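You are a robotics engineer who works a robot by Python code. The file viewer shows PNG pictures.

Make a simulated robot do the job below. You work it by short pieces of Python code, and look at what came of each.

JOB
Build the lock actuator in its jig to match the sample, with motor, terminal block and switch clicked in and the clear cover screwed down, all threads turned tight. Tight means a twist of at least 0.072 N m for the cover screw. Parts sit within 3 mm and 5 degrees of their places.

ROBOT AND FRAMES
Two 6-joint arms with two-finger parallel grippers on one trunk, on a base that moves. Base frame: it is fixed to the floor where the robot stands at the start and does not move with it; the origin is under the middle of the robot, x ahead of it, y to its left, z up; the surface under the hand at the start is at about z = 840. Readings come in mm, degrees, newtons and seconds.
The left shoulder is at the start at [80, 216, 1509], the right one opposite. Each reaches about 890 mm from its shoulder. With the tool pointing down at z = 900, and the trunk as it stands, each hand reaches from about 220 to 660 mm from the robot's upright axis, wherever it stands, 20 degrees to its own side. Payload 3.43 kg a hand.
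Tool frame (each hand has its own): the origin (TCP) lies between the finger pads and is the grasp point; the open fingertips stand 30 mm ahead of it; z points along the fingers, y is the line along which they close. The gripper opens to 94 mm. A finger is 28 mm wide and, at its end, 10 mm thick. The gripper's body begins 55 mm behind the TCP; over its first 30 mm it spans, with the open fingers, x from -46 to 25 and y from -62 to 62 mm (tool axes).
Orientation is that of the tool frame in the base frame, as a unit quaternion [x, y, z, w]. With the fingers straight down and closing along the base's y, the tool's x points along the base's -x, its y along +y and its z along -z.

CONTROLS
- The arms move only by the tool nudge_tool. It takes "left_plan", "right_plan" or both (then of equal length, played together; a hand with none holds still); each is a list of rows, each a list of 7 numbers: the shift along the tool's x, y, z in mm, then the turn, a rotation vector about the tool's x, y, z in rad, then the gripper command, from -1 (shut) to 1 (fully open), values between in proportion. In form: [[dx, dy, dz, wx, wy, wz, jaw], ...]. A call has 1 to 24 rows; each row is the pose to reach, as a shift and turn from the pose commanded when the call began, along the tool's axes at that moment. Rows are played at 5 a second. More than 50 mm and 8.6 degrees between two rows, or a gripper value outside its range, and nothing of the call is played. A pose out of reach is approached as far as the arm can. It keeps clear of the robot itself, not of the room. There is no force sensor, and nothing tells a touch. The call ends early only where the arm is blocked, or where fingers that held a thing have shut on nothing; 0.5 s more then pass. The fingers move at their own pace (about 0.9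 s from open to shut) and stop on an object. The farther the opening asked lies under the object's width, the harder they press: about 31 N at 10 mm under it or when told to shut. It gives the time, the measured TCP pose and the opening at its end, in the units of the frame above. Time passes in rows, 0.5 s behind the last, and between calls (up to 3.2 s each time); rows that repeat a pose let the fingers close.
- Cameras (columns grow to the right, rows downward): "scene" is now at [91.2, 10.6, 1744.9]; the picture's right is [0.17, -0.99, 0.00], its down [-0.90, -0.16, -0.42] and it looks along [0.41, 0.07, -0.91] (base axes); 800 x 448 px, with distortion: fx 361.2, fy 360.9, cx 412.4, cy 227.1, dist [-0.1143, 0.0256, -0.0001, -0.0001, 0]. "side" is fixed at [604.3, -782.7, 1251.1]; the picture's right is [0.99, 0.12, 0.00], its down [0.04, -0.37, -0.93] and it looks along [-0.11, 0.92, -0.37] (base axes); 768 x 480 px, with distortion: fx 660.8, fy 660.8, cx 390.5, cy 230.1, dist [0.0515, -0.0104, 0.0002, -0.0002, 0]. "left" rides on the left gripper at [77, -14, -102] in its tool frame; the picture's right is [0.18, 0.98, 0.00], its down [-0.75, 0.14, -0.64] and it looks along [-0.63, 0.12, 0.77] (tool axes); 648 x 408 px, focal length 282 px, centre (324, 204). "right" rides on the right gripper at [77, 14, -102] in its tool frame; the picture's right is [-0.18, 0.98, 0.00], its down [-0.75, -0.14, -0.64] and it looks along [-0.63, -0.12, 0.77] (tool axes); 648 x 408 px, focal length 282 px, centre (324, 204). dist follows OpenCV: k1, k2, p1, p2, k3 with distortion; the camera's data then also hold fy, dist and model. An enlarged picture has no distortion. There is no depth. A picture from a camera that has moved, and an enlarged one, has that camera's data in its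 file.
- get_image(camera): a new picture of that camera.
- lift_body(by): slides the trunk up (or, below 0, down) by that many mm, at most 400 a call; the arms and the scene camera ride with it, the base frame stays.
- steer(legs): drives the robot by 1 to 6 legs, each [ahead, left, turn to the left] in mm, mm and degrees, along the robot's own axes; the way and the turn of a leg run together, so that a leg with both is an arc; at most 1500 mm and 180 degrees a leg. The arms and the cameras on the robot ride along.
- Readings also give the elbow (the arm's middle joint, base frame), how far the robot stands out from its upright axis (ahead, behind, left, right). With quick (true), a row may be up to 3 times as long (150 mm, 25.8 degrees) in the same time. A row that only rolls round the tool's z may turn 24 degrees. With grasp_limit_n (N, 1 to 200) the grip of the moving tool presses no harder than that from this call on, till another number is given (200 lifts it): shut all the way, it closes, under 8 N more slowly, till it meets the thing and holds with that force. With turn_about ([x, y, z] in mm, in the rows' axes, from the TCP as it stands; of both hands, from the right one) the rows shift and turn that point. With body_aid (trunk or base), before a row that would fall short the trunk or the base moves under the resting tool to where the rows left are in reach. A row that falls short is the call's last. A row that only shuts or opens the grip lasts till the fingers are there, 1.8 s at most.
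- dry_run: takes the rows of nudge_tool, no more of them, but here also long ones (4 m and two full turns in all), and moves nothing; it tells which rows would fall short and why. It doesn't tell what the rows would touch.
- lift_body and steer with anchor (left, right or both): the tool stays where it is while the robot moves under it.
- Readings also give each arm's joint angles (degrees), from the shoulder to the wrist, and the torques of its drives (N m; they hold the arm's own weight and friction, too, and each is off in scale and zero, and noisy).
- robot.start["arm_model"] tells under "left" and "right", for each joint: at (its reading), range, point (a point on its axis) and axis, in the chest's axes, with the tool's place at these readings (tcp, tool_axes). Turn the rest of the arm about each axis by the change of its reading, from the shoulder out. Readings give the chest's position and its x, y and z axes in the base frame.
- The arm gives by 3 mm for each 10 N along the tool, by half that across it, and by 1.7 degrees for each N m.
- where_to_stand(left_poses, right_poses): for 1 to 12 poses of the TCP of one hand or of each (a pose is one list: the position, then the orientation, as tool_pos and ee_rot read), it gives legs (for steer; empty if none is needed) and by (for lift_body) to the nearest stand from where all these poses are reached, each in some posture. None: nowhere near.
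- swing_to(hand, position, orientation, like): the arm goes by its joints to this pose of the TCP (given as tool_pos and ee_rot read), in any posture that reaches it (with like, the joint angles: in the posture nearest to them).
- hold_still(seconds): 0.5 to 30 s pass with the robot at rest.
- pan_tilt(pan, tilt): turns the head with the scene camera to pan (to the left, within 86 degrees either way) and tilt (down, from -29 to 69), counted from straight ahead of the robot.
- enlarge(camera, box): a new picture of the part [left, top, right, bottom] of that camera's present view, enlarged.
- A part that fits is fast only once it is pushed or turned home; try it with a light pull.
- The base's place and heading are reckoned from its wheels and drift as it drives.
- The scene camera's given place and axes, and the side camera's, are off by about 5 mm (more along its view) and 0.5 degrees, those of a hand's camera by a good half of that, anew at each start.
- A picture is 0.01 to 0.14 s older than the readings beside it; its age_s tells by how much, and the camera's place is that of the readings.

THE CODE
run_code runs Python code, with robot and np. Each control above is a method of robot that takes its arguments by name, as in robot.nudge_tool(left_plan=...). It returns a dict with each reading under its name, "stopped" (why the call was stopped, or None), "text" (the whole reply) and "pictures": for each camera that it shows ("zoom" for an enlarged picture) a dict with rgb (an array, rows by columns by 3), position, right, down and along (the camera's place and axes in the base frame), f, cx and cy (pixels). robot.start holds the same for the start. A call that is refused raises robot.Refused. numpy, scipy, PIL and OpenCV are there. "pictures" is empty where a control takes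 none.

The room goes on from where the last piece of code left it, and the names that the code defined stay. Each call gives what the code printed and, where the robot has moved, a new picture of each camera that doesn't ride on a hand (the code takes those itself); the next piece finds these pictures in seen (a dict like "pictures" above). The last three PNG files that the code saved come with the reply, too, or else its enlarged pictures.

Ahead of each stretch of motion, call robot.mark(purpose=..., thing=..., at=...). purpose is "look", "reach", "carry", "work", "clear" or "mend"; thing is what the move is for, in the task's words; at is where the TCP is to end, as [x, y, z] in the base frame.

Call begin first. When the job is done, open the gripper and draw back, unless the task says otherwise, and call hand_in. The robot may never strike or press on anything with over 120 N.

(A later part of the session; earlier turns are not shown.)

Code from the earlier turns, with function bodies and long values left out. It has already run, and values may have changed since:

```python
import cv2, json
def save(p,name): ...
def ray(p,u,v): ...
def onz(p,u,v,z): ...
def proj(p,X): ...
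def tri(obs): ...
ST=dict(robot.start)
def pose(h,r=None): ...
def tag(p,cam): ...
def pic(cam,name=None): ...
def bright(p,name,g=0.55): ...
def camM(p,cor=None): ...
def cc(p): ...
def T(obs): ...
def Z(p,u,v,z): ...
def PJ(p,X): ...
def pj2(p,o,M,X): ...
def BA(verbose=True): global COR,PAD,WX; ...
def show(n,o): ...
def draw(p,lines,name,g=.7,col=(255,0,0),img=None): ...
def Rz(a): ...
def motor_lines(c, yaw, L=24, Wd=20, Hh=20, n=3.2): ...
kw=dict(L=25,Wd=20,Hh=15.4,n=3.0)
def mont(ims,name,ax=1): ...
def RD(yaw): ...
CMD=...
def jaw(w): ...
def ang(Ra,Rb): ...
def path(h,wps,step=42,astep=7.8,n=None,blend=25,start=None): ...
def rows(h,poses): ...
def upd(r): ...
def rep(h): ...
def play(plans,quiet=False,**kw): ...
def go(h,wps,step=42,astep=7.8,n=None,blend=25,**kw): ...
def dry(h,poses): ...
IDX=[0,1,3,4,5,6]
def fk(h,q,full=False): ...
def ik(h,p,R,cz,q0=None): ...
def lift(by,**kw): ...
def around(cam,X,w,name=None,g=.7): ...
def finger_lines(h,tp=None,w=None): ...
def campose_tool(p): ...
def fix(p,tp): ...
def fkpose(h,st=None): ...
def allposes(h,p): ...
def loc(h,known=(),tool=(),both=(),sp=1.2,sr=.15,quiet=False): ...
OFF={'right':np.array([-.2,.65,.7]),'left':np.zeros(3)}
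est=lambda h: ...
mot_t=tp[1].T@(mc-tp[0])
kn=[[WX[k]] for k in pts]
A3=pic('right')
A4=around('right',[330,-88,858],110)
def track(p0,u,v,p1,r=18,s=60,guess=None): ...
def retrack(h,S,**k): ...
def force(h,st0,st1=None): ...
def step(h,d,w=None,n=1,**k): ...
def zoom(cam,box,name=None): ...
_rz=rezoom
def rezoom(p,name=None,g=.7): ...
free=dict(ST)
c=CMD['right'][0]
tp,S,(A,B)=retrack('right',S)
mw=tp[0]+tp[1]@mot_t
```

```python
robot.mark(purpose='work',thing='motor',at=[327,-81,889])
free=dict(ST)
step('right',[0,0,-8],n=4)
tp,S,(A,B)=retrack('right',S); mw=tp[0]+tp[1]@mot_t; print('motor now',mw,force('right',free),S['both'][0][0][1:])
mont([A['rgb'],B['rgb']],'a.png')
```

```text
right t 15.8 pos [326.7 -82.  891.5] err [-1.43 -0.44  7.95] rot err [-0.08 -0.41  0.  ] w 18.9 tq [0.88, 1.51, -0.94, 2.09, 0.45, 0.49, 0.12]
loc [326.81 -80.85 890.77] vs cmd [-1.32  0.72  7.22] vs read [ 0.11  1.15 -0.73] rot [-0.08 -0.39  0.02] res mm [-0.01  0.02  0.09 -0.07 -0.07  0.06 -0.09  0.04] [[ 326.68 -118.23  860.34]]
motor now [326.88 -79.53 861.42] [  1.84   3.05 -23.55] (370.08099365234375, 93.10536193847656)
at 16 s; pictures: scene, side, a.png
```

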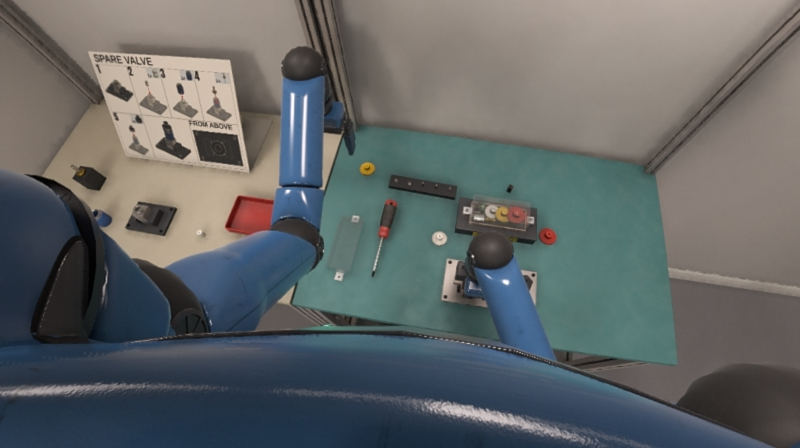

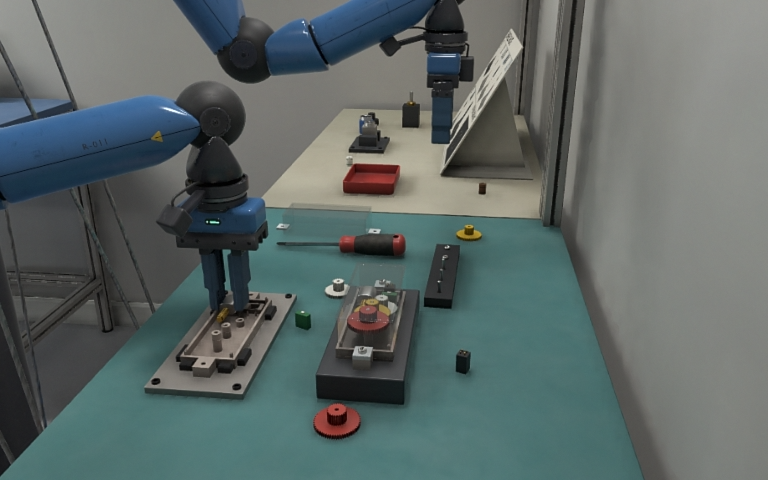

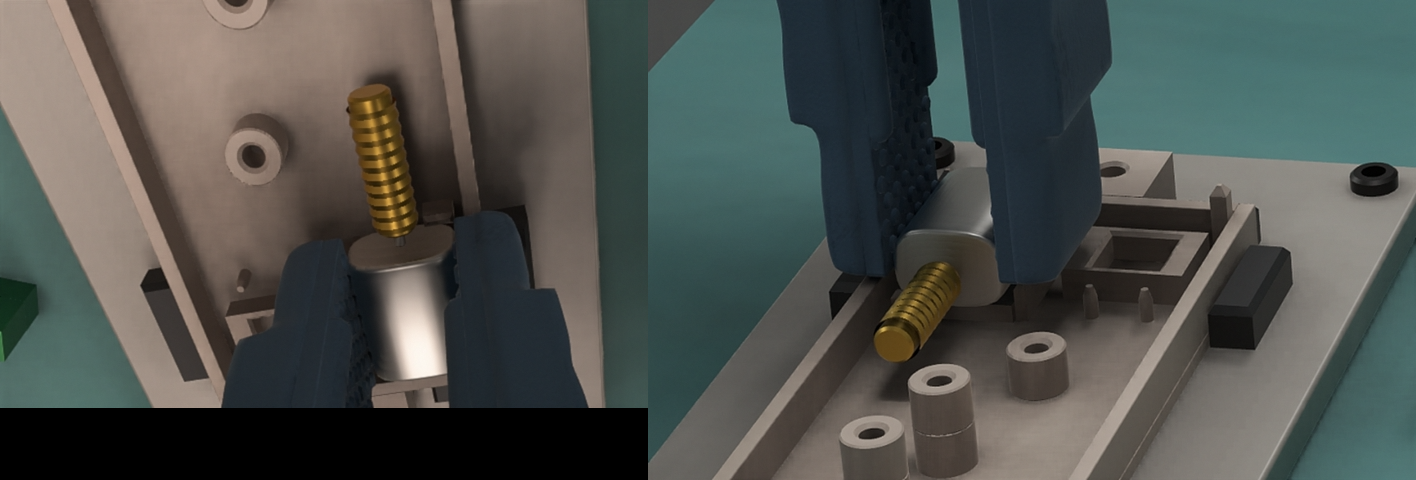

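```python
step('right',[0,0,8.6],n=3)
tp,S,(A,B)=retrack('right',S); mw=tp[0]+tp[1]@mot_t; print('motor now',mw,force('right',free),S['both'][0][0][1:])
```

```text
right t 16.7 pos [327.8 -82.  893.6] err [-0.33 -0.44  1.45] rot err [ 0.08 -0.08  0.  ] w 18.9 tq [1.62, 4.6, -0.76, 10.11, 0.09, 0.18, 0.08]
loc [327.22 -80.71 890.57] vs cmd [-0.91  0.86 -1.58] vs read [-0.58  1.29 -3.03] rot [ 0.08 -0.04  0.02] res mm [ 0.04 -0.05  0.13 -0.09 -0.17  0.14 -0.22  0.07] [[ 326.86 -118.4   861.57]]
motor now [327.11 -79.3  861.22] [0.61 0.37 0.37] (370.0323486328125, 93.12350463867188)
at 17 s; pictures: scene, side, 108_zoom.png, 109_zoom.png
```

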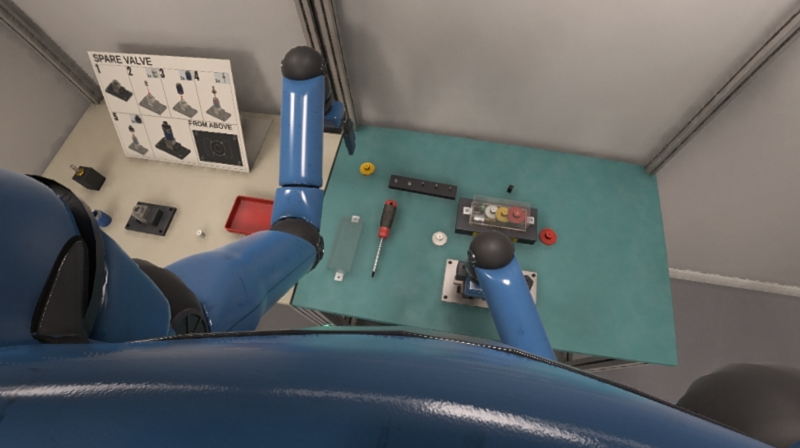

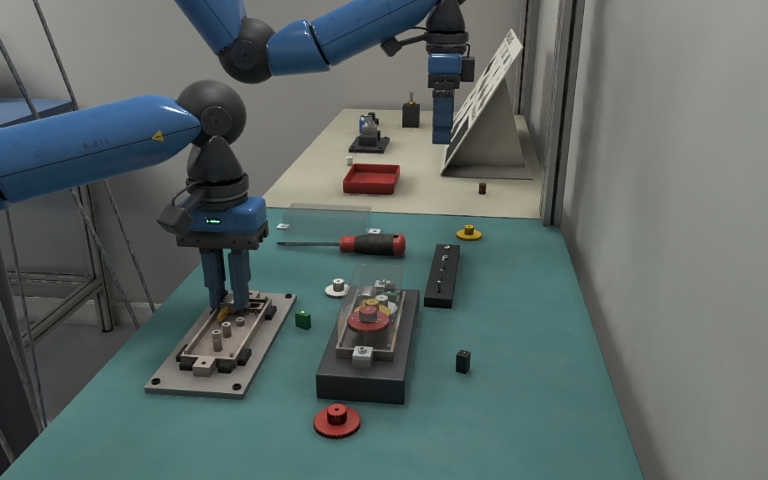

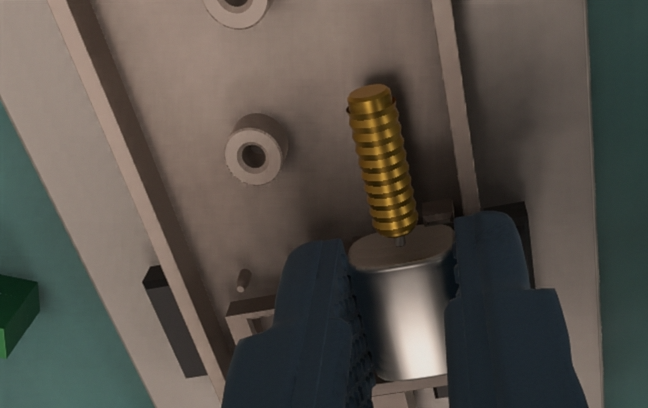

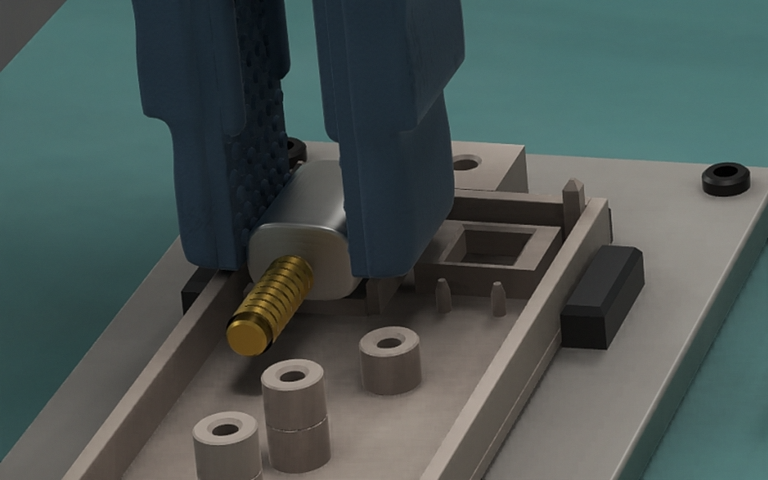

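```python
robot.mark(purpose='clear',thing='motor',at=[335,-82,925])
c=CMD['right'][0]+[0,0,-2]
play({'right':[[c,RD(90),0],[c,RD(90),26]]},quiet=True)
swc=np.array([419.5,-86.6,858]); ysw=-22.8
robot.mark(purpose='reach',thing='switch',at=[419.5,-86.6,879.5])
OFF['right']=np.array([-.8,.6,.2])
go('right',[(c+[0,0,34],None,None),([385,-85,928],RD(15),None),([420,-87,918],RD(ysw),24),(np.array([419.5,-86.6,894])-OFF['right'],None,22)],step=30,astep=8.2,blend=15)
def box_lines(c,yaw,a,b,h):
    q=np.array([[a,b],[a,-b],[-a,-b],[-a,b],[a,b]])/2
    ls=[np.c_[q,np.zeros(5)],np.c_[q,np.full(5,-h)]]
    return [l@Rz(yaw).T+c for l in ls]
A=around('right',swc+[0,0,-3],130); B=around('side',[385,-85,865],130)
allposes('right',A)
draw(fix(A,est('right')),box_lines(swc,ysw,17.6,7.3,18),'a.png');draw(B,finger_lines('right',est('right'))+kn+box_lines(swc,ysw,17.6,7.3,18)+motor_lines(np.array([326.8,-79.6,860.8]),90,**kw),'b.png');
```

```text
right t 21.4 pos [420.3 -85.6 894.7] err [0.  1.6 0.9] rot err [-0.25 -0.07 -0.04] w 22.1 tq [1.86, 7.77, -0.96, 10.47, 0.11, 0.12, 0.06]
  cmd [420.3 -87.2 893.8] [0. 0. 0.]
  read [420.3 -85.6 894.7] [-0.25 -0.07 -0.04]
  cam [416.33 -84.48 892.88] [-0.13 -0.08  0.12]
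  fk [419.41 -86.36 894.48] [-0.15 -0.16  0.06]
at 21 s; pictures: scene, side, a.png, b.png
```

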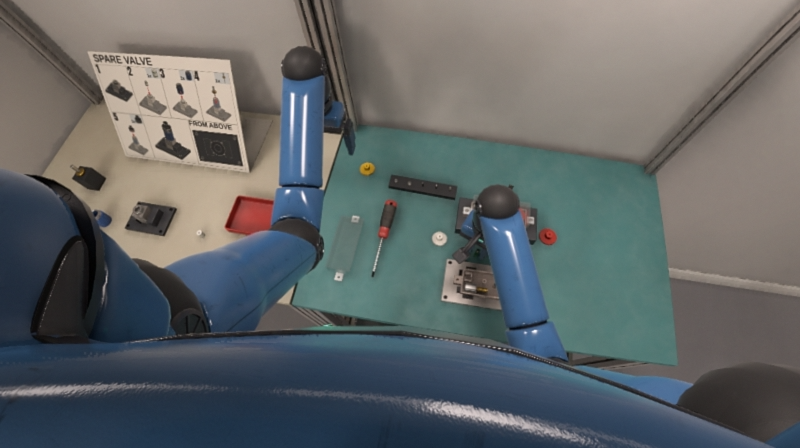

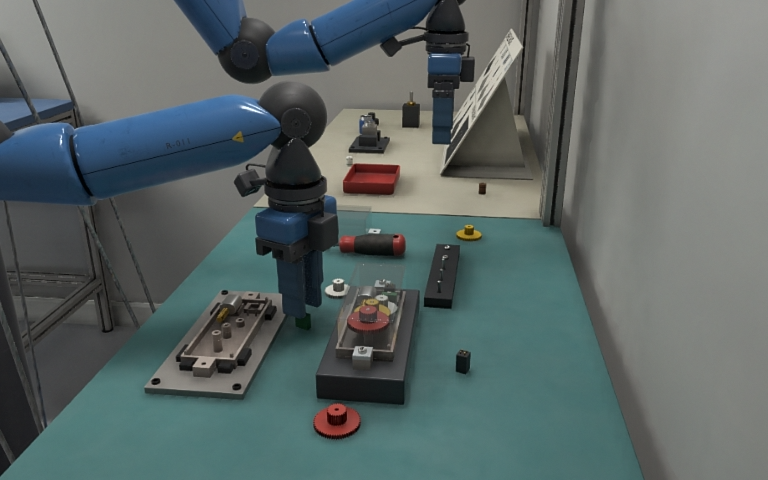

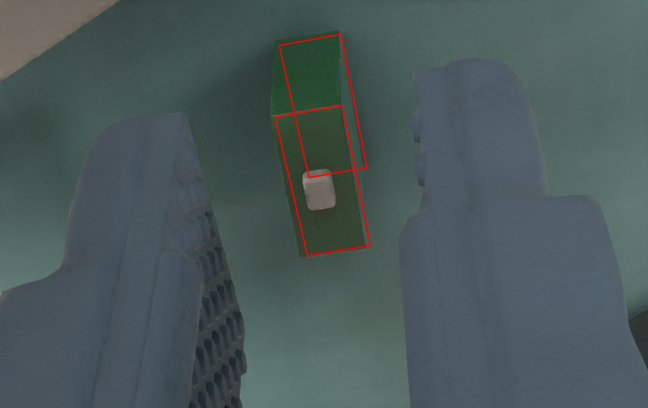

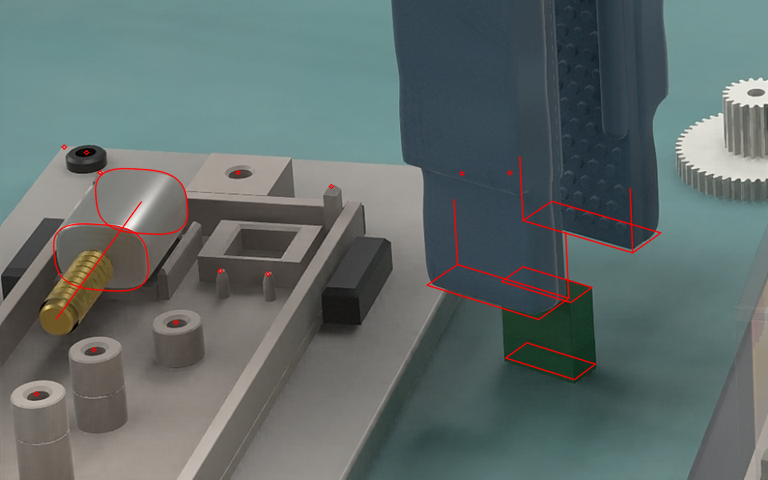

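```python
cor_=box_lines(swc,ysw,17.8,7.4,18)[0]
tp=loc('right',[(A,368,248,cor_[0]),(A,301,257,cor_[1]),(A,272,114,cor_[2]),(A,341,104,cor_[3])],[(B,631,249,[-13.84,11.05+.93,30])])
OFF['right']=tp[0]-CMD['right'][0]
g=np.array([419.5,-86.6,879.4])-OFF['right']
play({'right':path('right',[(g,None,16)],n=2)+[[g,RD(ysw),0]]})
A=around('right',swc+[0,0,-8],130); B=around('side',[419,-85,855],110)
draw(fix(A,est('right')),box_lines(swc,ysw,17.8,7.4,18),'a.png');draw(B,finger_lines('right',est('right'))+box_lines(swc,ysw,17.8,7.4,18),'b.png');
```

```text
loc [419.43 -86.13 894.21] vs cmd [-0.87  1.07  0.41] vs read [-0.87 -0.53 -0.49] rot [-0.24 -0.04  0.01] res mm [ 0.05 -0.18  0.44 -0.04 -0.01  0.33 -0.09  0.13  0.68 -0.09] []
right t 22.6 pos [419.6 -87.9 878.3] err [-0.77 -0.23 -0.69] rot err [-0.25 -0.07 -0.04] w 6.6 tq [1.52, 8.13, -0.92, 9.92, 0.1, -0.03, 0.13]
at 23 s; pictures: scene, side, a.png, b.png
```

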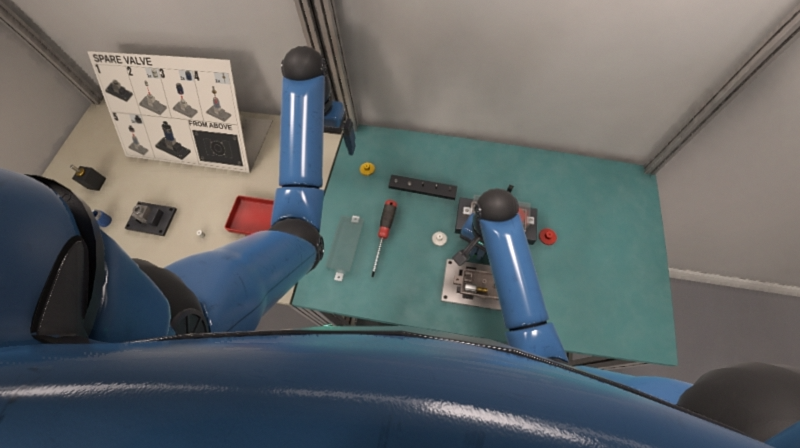

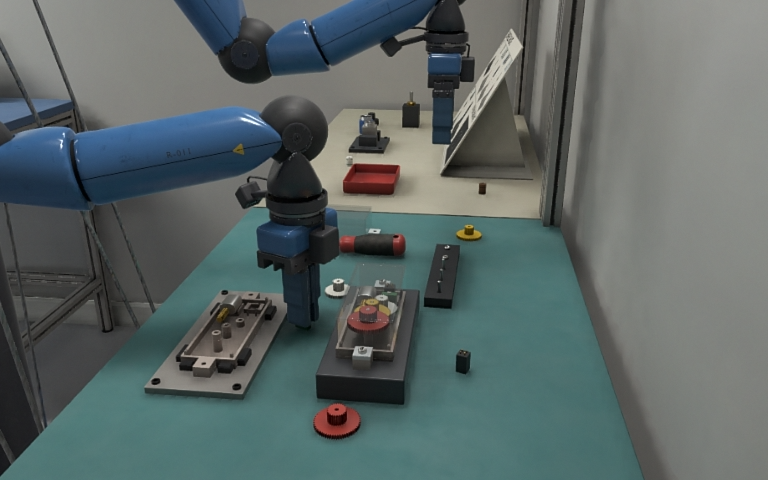

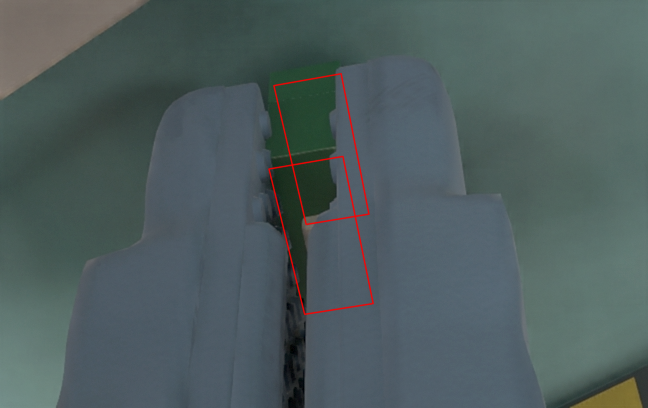

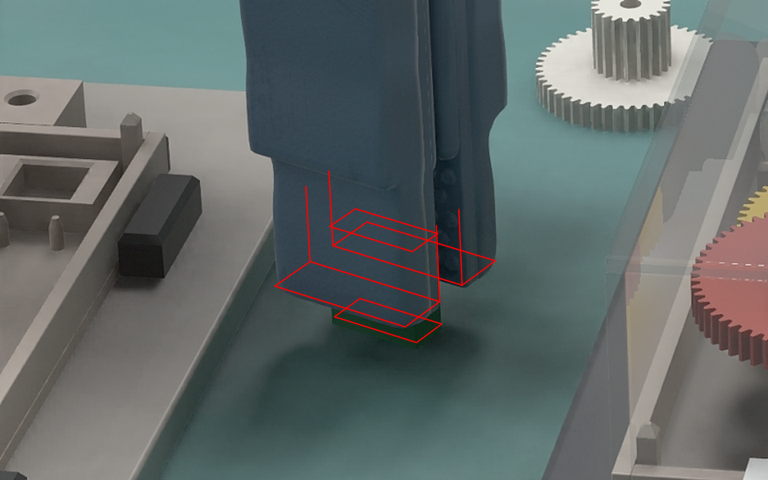

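```python
I3=(np.zeros(3),np.eye(3))
def tz(p,u,v,z): return Z(fix(p,I3),u,v,z)
print(tz(A,271,157,21.3),tz(A,337,147,21.3),tz(A,274,73,39.3))
A_sw=A
sw_t=np.array([.7,0,39.3])
robot.mark(purpose='carry',thing='switch',at=[355.6,-85.9,889.5])
pegc=(WX['pegF']+WX['pegN'])/2
tg=np.array([pegc[0],pegc[1],860])-RD(0)@sw_t-np.array([-1.1,.9,.2])
c=CMD['right'][0]
go('right',[(c+[0,0,36],None,None),([tg[0],tg[1],917],RD(0),None),(tg,None,None)],step=22,blend=14)
A=around('right',[348,-86,862],260); B=around('side',[350,-85,862],100)
draw(fix(A,est('right')),kn,'a.png');draw(B,finger_lines('right',est('right'))+kn,'b.png');
A2=rezoom(A_sw,'c.png')
```

```text
[10.15 -3.17 21.3 ] [10.02  3.36 21.3 ] [10.32 -3.33 39.3 ]
right t 24.5 pos [356.3 -85.6 900.8] err [-0.42  1.14  1.7 ] rot err [0.11 0.23 0.11] w 6.6 tq [0.94, 5.89, -1.16, 10.43, 0.07, -0.02, 0.12]
at 24 s; pictures: scene, side, a.png, b.png, c.png
```

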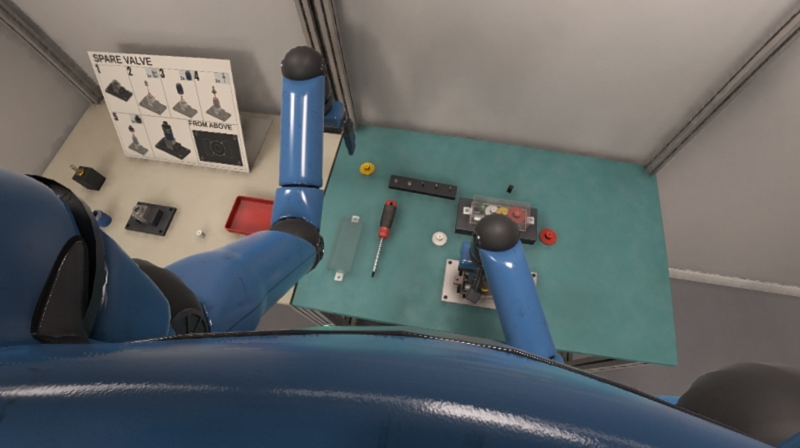

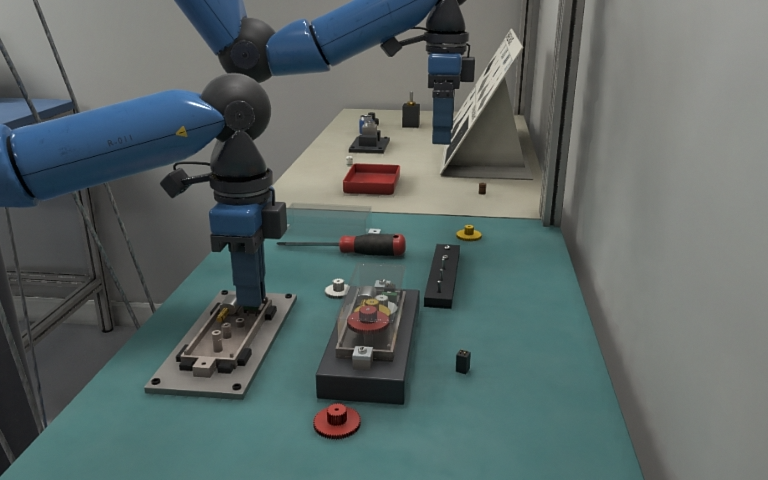

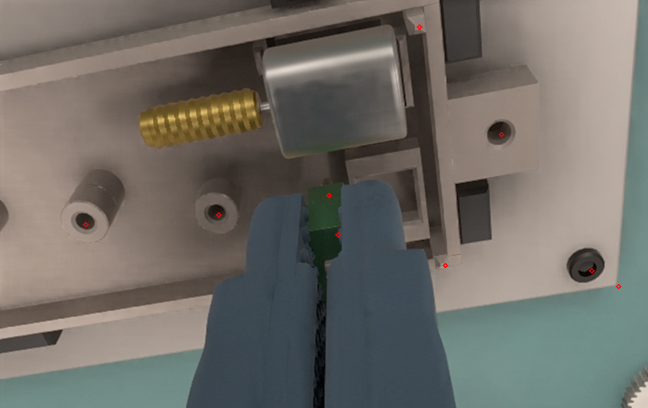

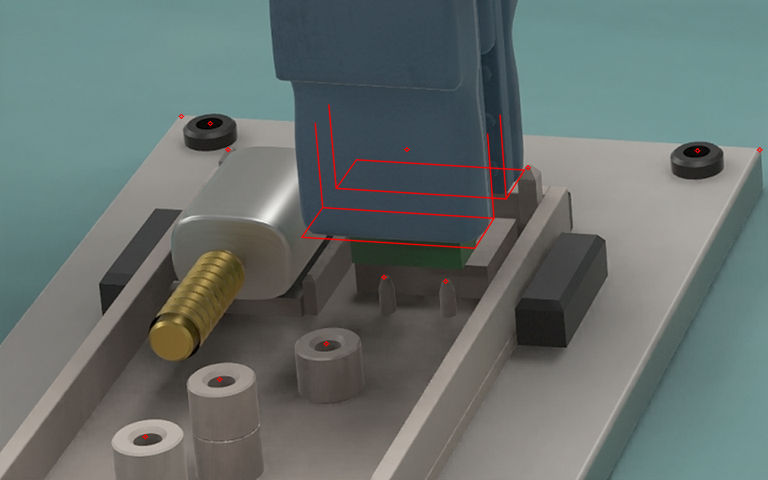

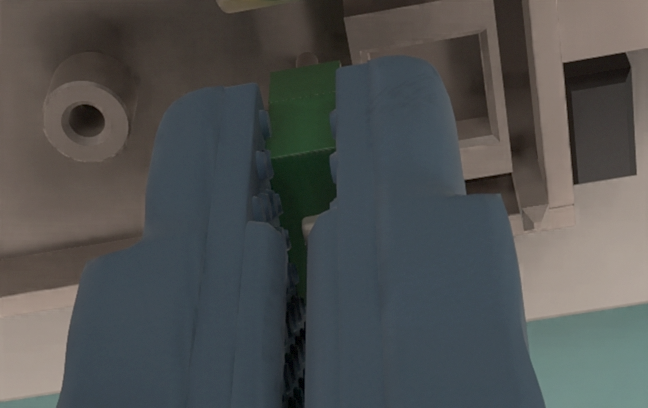

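```python
S=dict(known=[(A2,83,120,WX['b1']),(A,84.5,220.5,WX['b2']),(A,500.5,132,WX['earL']),(A,419,26,WX['postNL'])],both=[((A2,273,73),(B,351,262))])
tp=loc('right',**S)
def ony(p,u,v,y):
    o,d=ray(cc(p),u,v); return o+d*(y-o[1])/d[1]
def onx(p,u,v,x):
    o,d=ray(cc(p),u,v); return o+d*(x-o[0])/d[0]
yy=tp[0][1]-3.6
print(ony(B,351,262,yy),ony(B,461,266,yy),ony(B,386,277,-85.85),ony(B,446.5,280.5,-85.85))
B2_=around('side',[354,-86,858],44,'a.png',.6)
```

```text
loc [356.26 -85.56 899.95] vs cmd [-0.46  1.18  0.85] vs read [-0.04  0.04 -0.85] rot [0.09 0.21 0.23] res mm [ 0.53  0.02 -0.03  0.14 -0.11  0.12 -0.06 -0.25 -0.07 -0.09  0.1  -0.05] [[345.98 -89.1  860.07]]
[345.89 -89.16 860.04] [363.99 -89.16 860.58] [350.25 -85.85 855.84] [360.24 -85.85 855.91]
at 24 s; pictures: a.png
```

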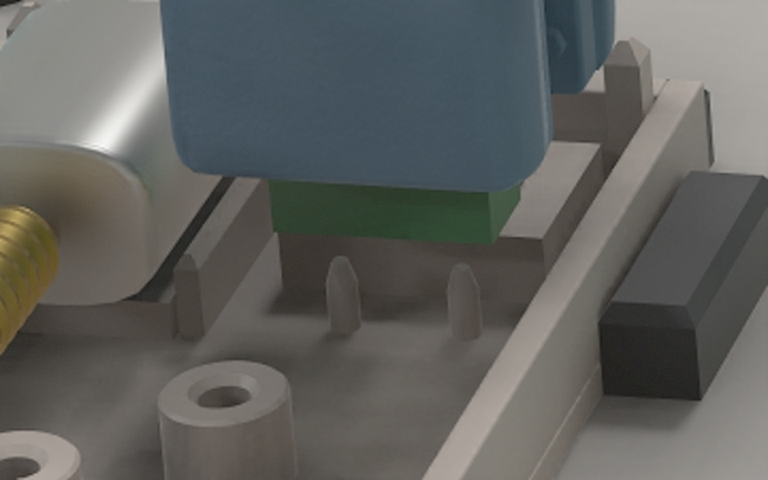

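```python
free=dict(ST); c=CMD['right'][0]
play({'right':[[c+[.3,-.35,-2.5],RD(0),0],[c+[.3,-.35,-5],RD(0),0],[c+[.3,-.35,-7.2],RD(0),0]]})
S=dict(known=[(A2,83,120,WX['b1']),(A,84.5,220.5,WX['b2']),(A,500.5,132,WX['earL']),(A,419,26,WX['postNL'])])
tp,S,ps_=retrack('right',S); print(force('right',free))
B2_=rezoom(B2_,'b.png',.6); mont([p['rgb'] for p in ps_],'a.png')
```

```text
right t 25.4 pos [356.7 -85.2 892.7] err [-0.32  1.89  0.8 ] rot err [0.11 0.11 0.  ] w 6.6 tq [0.95, 6.1, -1.09, 9.09, 0.15, 0.08, 0.08]
loc [356.5  -86.2  892.49] vs cmd [-0.52  0.89  0.59] vs read [-0.2  -1.   -0.21] rot [0.07 0.09 0.11] res mm [ 0.42  0.   -0.09  0.14 -0.16  0.07 -0.04 -0.26] []
[ 0.54  0.64 -3.59]
at 25 s; pictures: scene, side, b.png, a.png
```

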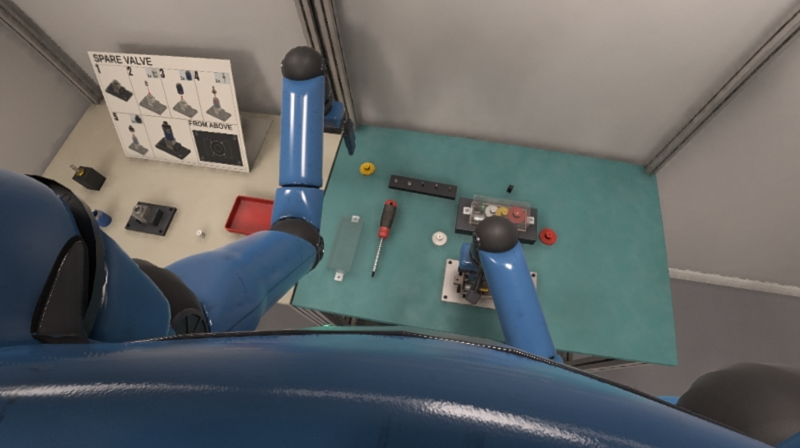

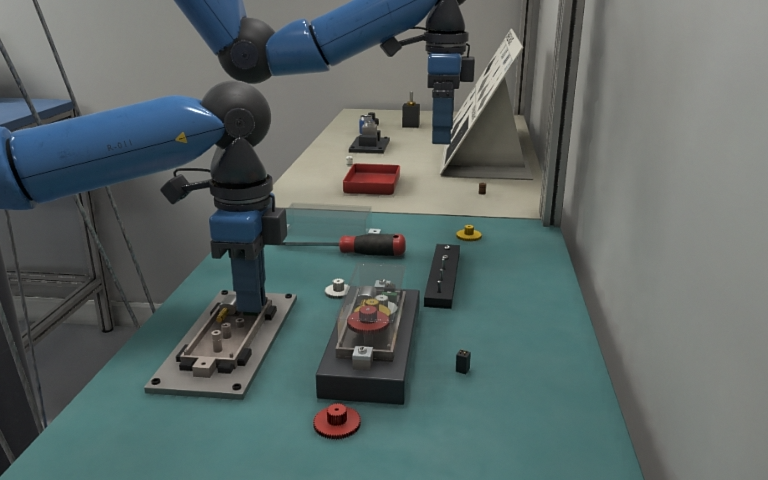

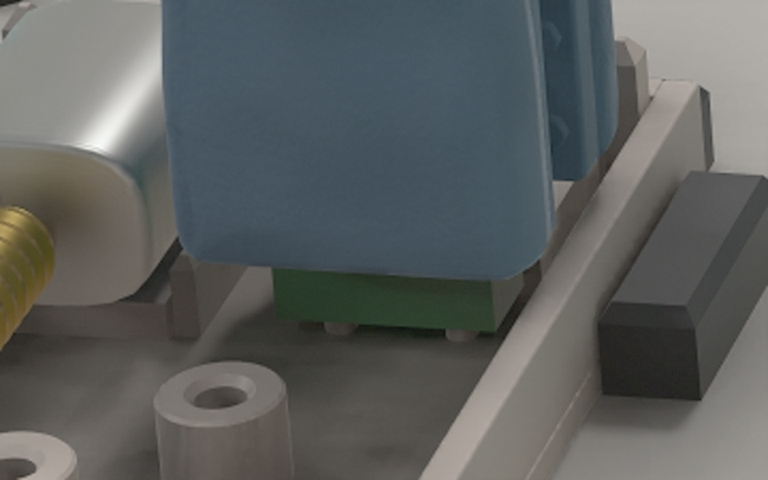

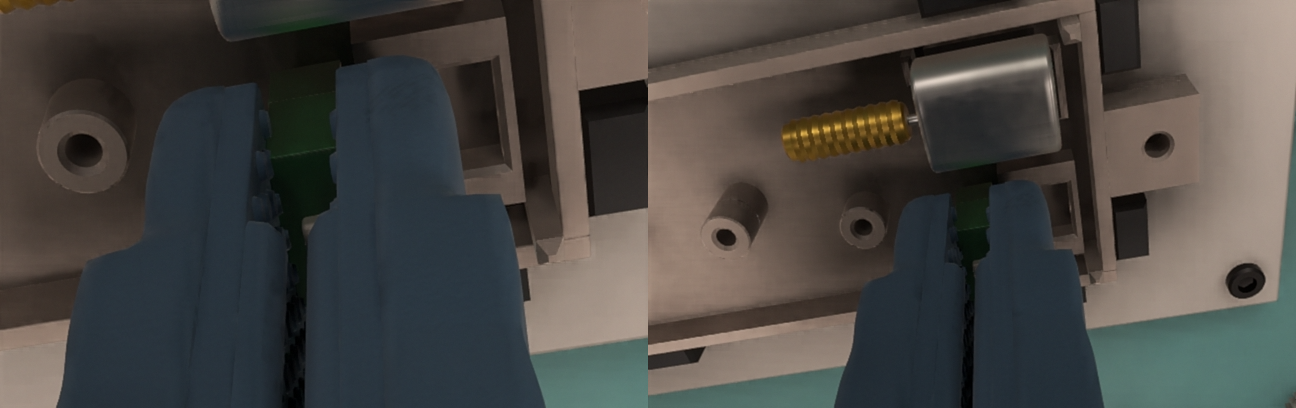

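```python
robot.mark(purpose='work',thing='switch',at=[356,-86,889.5])
step('right',[0,0,-9],n=4)
tp,S,ps_=retrack('right',S); print(force('right',free)); b1_=rezoom(B2_)
up=tp[0][2]-.4+1.3-CMD['right'][0][2]
step('right',[0,0,up],n=3)
tp,S,ps_=retrack('right',S); print(force('right',free)); b2_=rezoom(B2_)
G=lambda p,g=.65:(255*(p['rgb']/255.)**g).astype(np.uint8)
mont([G(b1_),G(b2_)],'a.png')
```

```text
right t 26.4 pos [356.  -86.9 889.9] err [-1.02  0.19  7.  ] rot err [ 0.23 -0.11  0.11] w 6.6 tq [1.08, 2.37, -0.93, 2.32, 0.07, 0.07, 0.07]
loc [356.25 -86.25 890.  ] vs cmd [-0.78  0.84  7.1 ] vs read [0.25 0.65 0.1 ] rot [ 0.2  -0.14  0.18] res mm [ 0.41  0.   -0.1   0.11 -0.16  0.09  0.01 -0.24] []
[  1.21   0.57 -22.96]
right t 27.4 pos [356.5 -86.1 891.8] err [-0.52  0.99  0.9 ] rot err [0.34 0.11 0.  ] w 6.6 tq [2.32, 4.87, -1.07, 8.97, -0.26, 0.09, 0.05]
loc [356.4  -86.63 891.15] vs cmd [-0.63  0.46  0.26] vs read [-0.1  -0.53 -0.65] rot [0.28 0.09 0.21] res mm [ 0.42  0.03 -0.04  0.19 -0.19  0.03 -0.06 -0.36] []
[ 1.36 -1.54 -4.76]
at 27 s; pictures: scene, side, a.png
```

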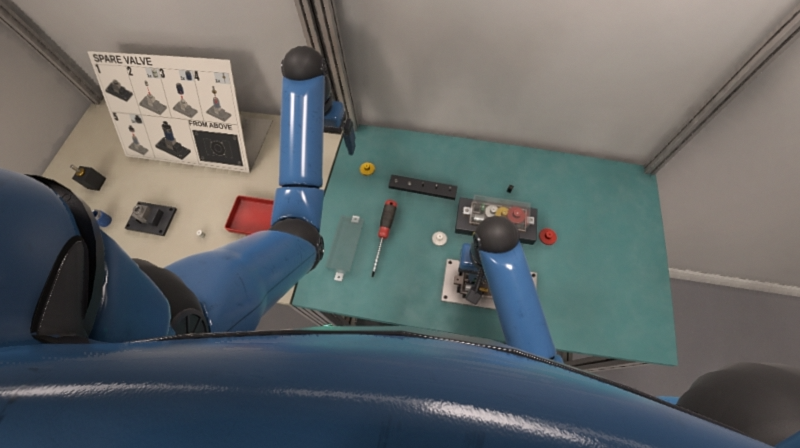

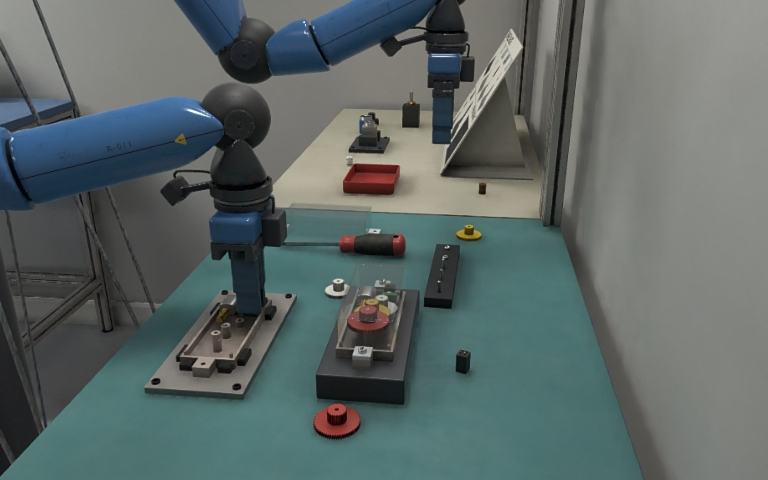

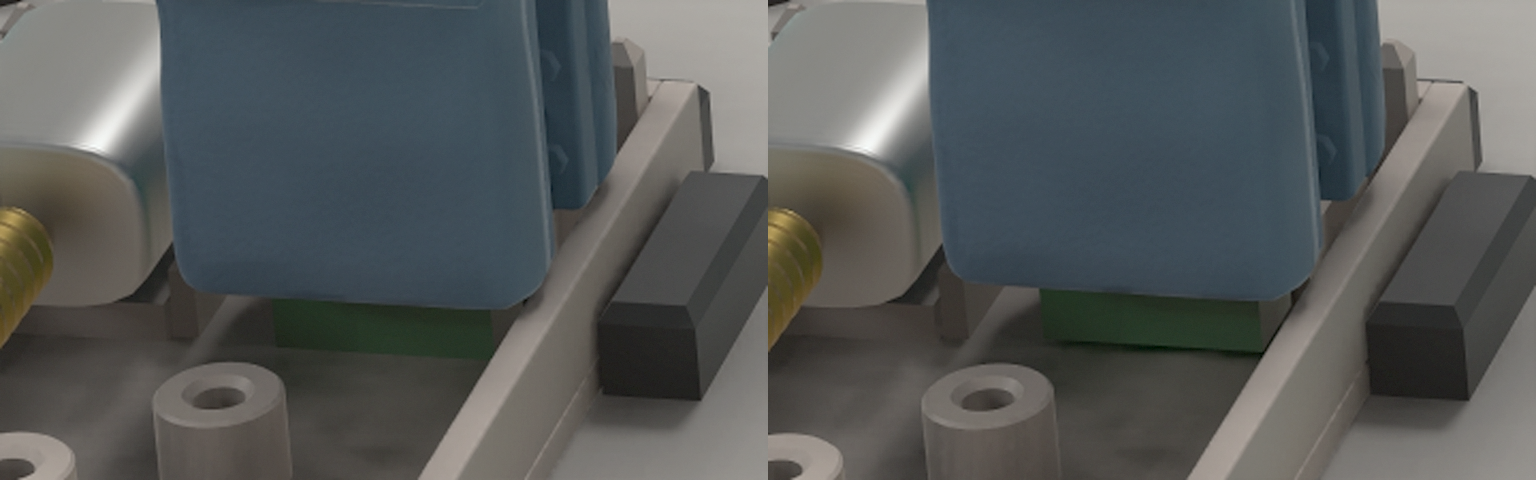

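```python
step('right',[0,0,1.6],n=1)
tp,S,ps_=retrack('right',S); print(force('right',free)); b3_=rezoom(B2_)
mont([G(b2_),G(b3_)],'a.png')
```

```text
right t 27.8 pos [355.8 -87.1 892.3] err [-1.22 -0.01 -0.2 ] rot err [0.23 0.23 0.  ] w 6.6 tq [1.2, 6.36, -0.97, 9.72, -0.1, -0.09, 0.09]
loc [356.56 -86.49 891.74] vs cmd [-0.47  0.6  -0.75] vs read [ 0.76  0.61 -0.56] rot [0.18 0.2  0.17] res mm [ 0.41  0.02 -0.02  0.18 -0.19  0.06 -0.04 -0.36] []
[ 0.29 -0.79 -1.17]
at 28 s; pictures: scene, side, a.png
```

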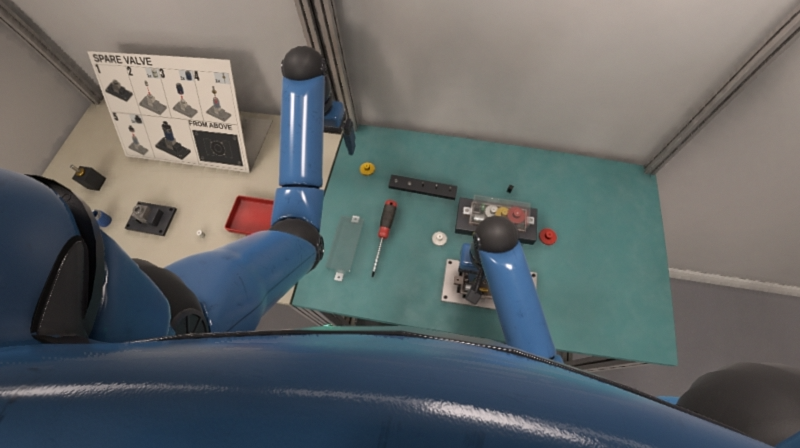

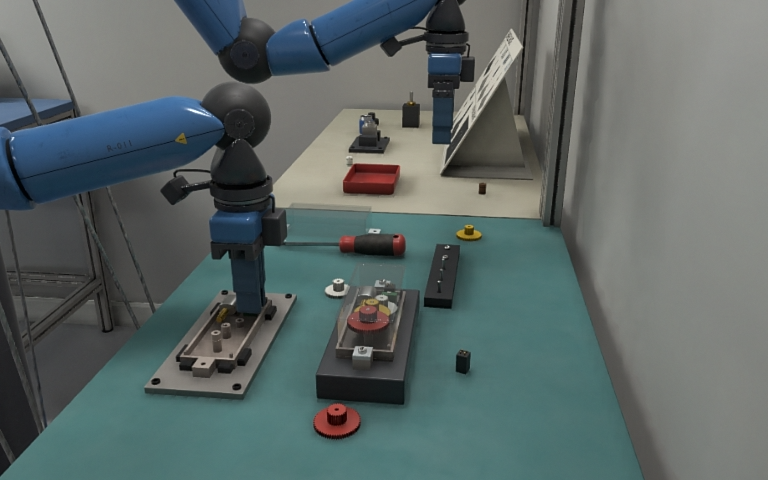

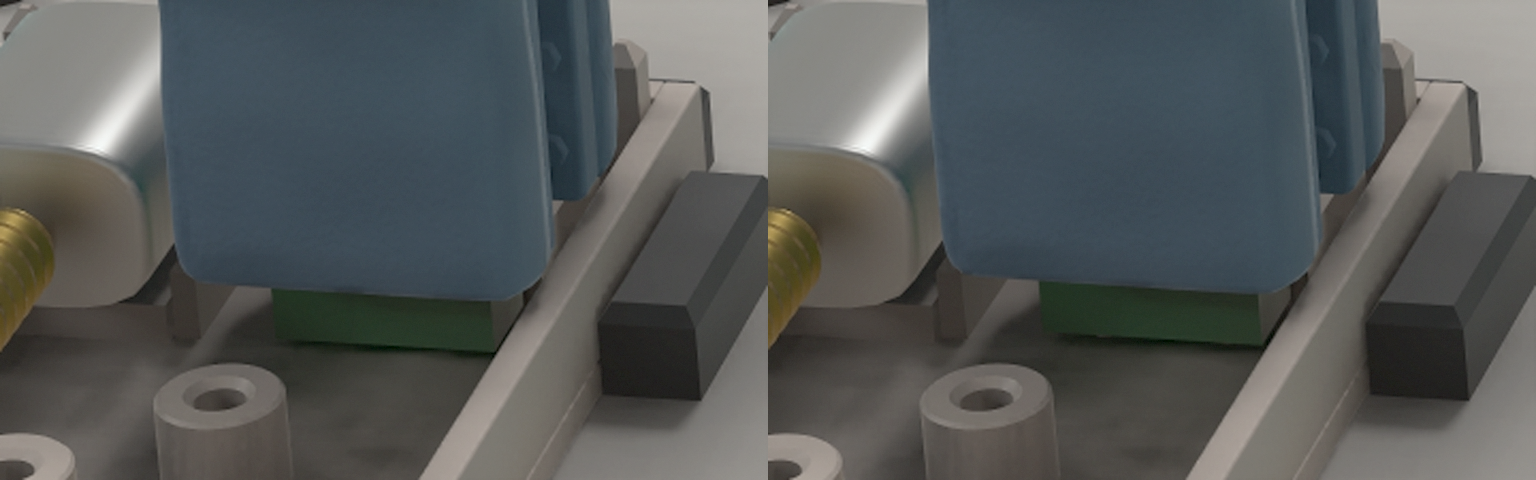

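```python
print('peg base front',ony(b1_,344,333,-87.2),ony(b1_,466,339,-87.2))
print('switch bottom pressed',ony(b1_,276,347,-89.9),ony(b1_,485,358,-89.9))
print('finger bottom pressed',ony(b1_,495,308,-97),ony(b1_,580,208,-76))
print('wall top',ony(b1_,698,84,-57.8))
a=b1_['rgb'][230:400,230:620].astype(float); b=b3_['rgb'][230:400,230:620].astype(float)
mont([cv2.resize(np.clip((x-15)*3,0,255).astype(np.uint8),None,fx=2.5,fy=2.5,interpolation=cv2.INTER_CUBIC) for x in (a,b)],'a.png',0)
```

```text
peg base front [350.51 -87.2  849.98] [360.62 -87.2  850.15]
switch bottom pressed [345.76 -89.9  849.86] [363.03 -89.9  850.09]
finger bottom pressed [366.68 -97.   858.77] [367.06 -76.   856.46]
wall top [371.69 -57.8  858.58]
at 28 s; pictures: a.png
```

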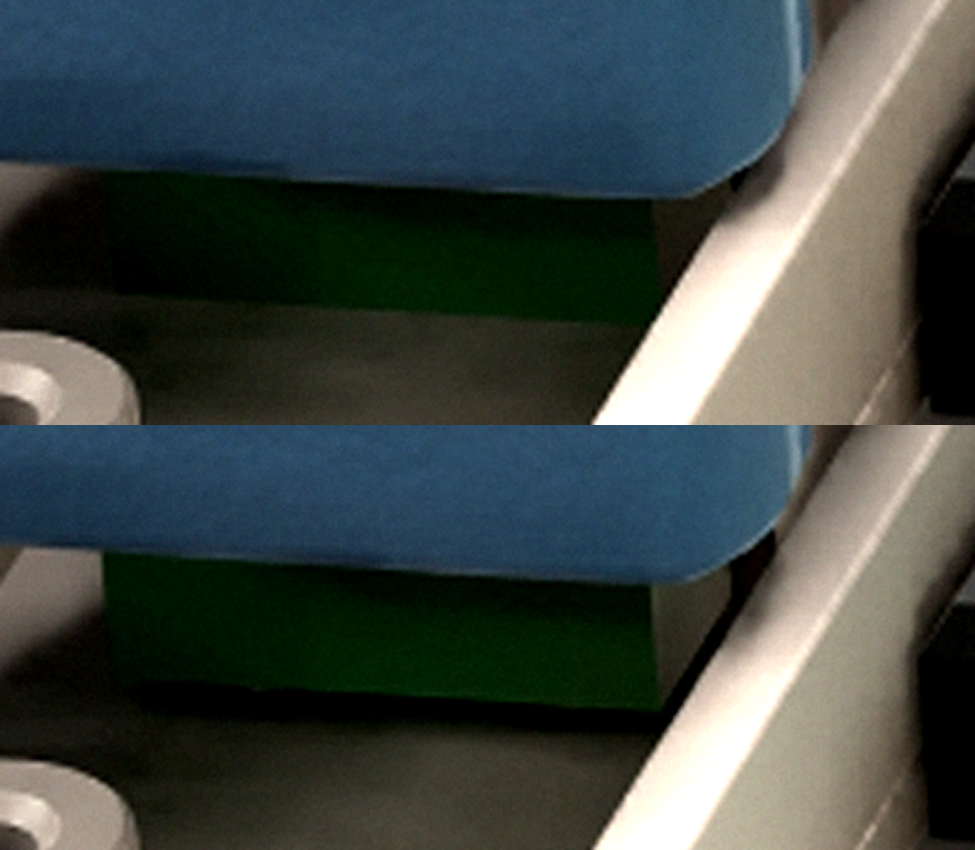

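```python
robot.mark(purpose='mend',thing='switch',at=[356,-86,889.5])
step('right',[-.2,.3,11],n=3)
def retrack2(h,S,dz,tp):
    # like retrack, with a predicted shift of the tool
    new={};kn_=[]
    for p,u,v,X in S['known']:
        if id(p) not in new: new[id(p)]=rezoom(p)
        q=new[id(p)]; g=PJ(fix(q,(tp[0]+dz,tp[1])),X); kn_.append((q,*track(p,u,v,q,guess=g,s=25),X))
    S2=dict(known=kn_); return loc(h,**S2),S2,list(new.values())
tp,S,ps_=retrack2('right',S,np.array([-.2,.3,11]),tp); print(force('right',free)); b3_=rezoom(B2_)
mont([G(ps_[0]),G(b3_)],'a.png')
```

```text
right t 28.7 pos [354.3 -86.7 903.6] err [-2.52  0.09  0.1 ] rot err [0.23 0.11 0.  ] w 6.6 tq [1.34, 5.72, -0.84, 9.38, 0.12, 0.0, 0.12]
loc [355.71 -86.75 902.97] vs cmd [-1.12  0.04 -0.53] vs read [ 1.41 -0.05 -0.63] rot [0.18 0.08 0.22] res mm [ 0.42  0.02 -0.    0.19 -0.17  0.06 -0.09 -0.35] []
[ 0.22  0.17 -2.81]
at 29 s; pictures: scene, side, a.png
```

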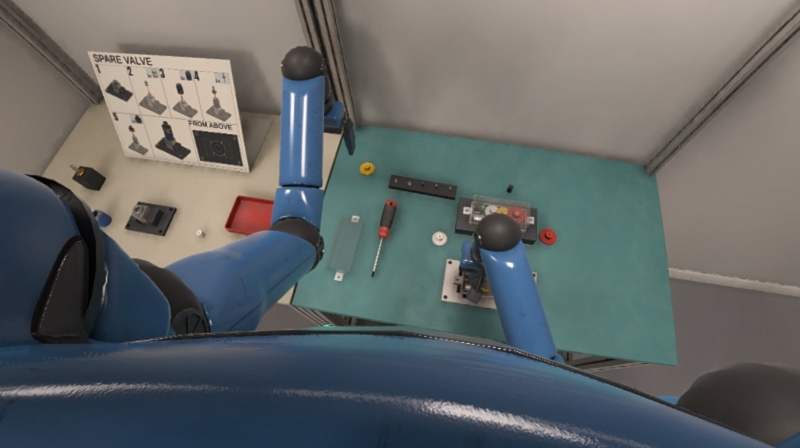

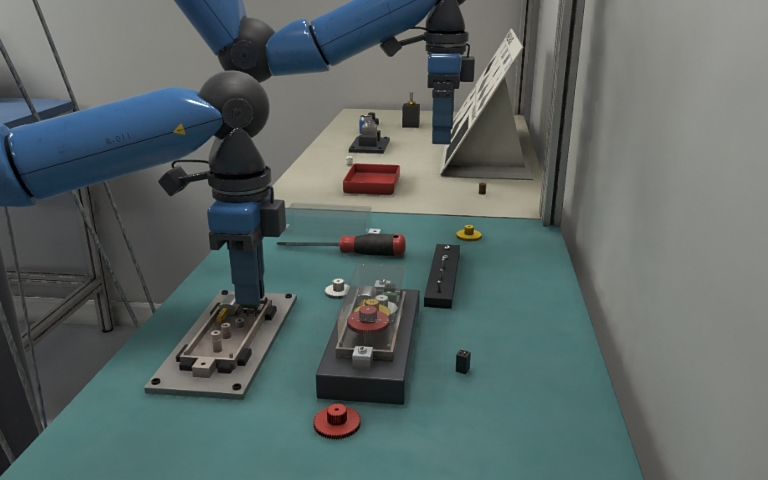

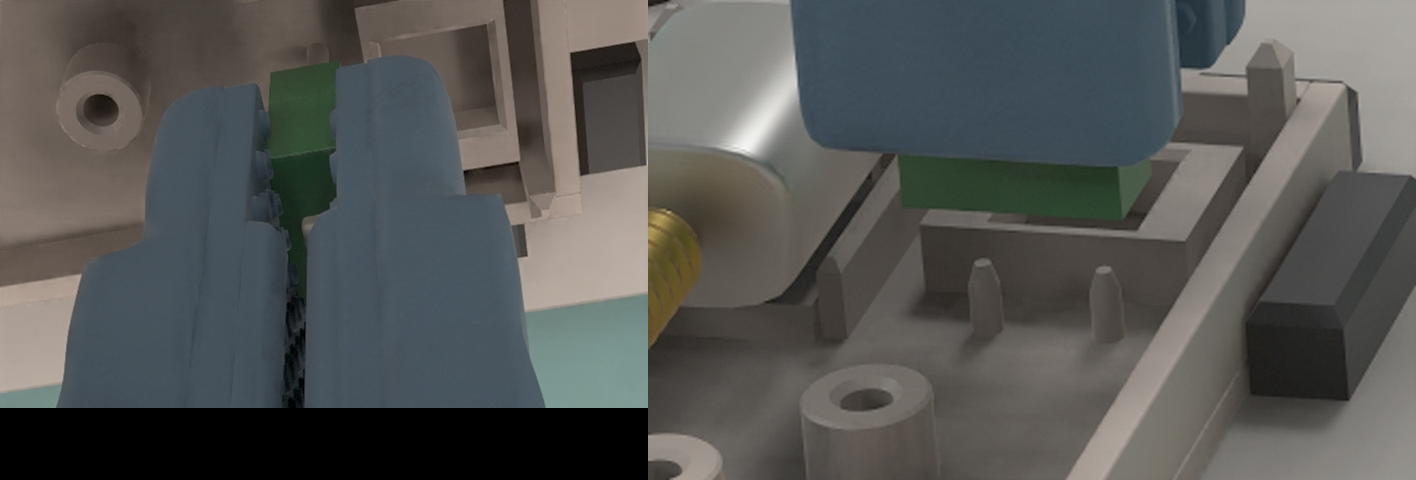

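```python
c=CMD['right'][0]+[.3,.15,0]
play({'right':[[np.array([c[0],c[1],z]),RD(0),0] for z in (899,896,894,892,889,885,881.3,881.3)]})
tp,S,ps_=retrack2('right',S,np.array([.5,.5,-13]),tp); print(force('right',free)); b1_=rezoom(B2_)
if tp[0][2]<890.8:
    step('right',[0,0,891.6-881.3],n=3)
    tp,S,ps_=retrack('right',S); print(force('right',free))
b2_=rezoom(B2_)
mont([G(b1_),G(b2_)],'a.png')
```

```text
right t 30.4 pos [355.3 -85.8 890.2] err [-1.82  0.84  8.9 ] rot err [ 0.11 -0.23  0.  ] w 6.6 tq [0.15, -0.54, -1.17, -1.1, 0.5, 0.4, 0.12]
loc [356.18 -86.16 889.96] vs cmd [-0.94  0.48  8.66] vs read [ 0.88 -0.36 -0.24] rot [ 0.06 -0.26  0.17] res mm [ 0.41  0.03 -0.04  0.16 -0.17  0.07 -0.07 -0.37] []
[  1.73   3.22 -34.76]
right t 31.4 pos [357.2 -86.3 891. ] err [ 0.08  0.34 -0.6 ] rot err [0.11 0.   0.  ] w 6.6 tq [1.88, 5.77, -0.98, 11.04, 0.15, 0.1, 0.09]
loc [356.38 -86.14 890.07] vs cmd [-0.75  0.5  -1.53] vs read [-0.82  0.16 -0.93] rot [ 0.06 -0.02  0.2 ] res mm [ 0.42  0.01 -0.04  0.2  -0.17  0.03 -0.06 -0.39] []
[0.37 0.13 0.96]
at 31 s; pictures: scene, side, a.png
```

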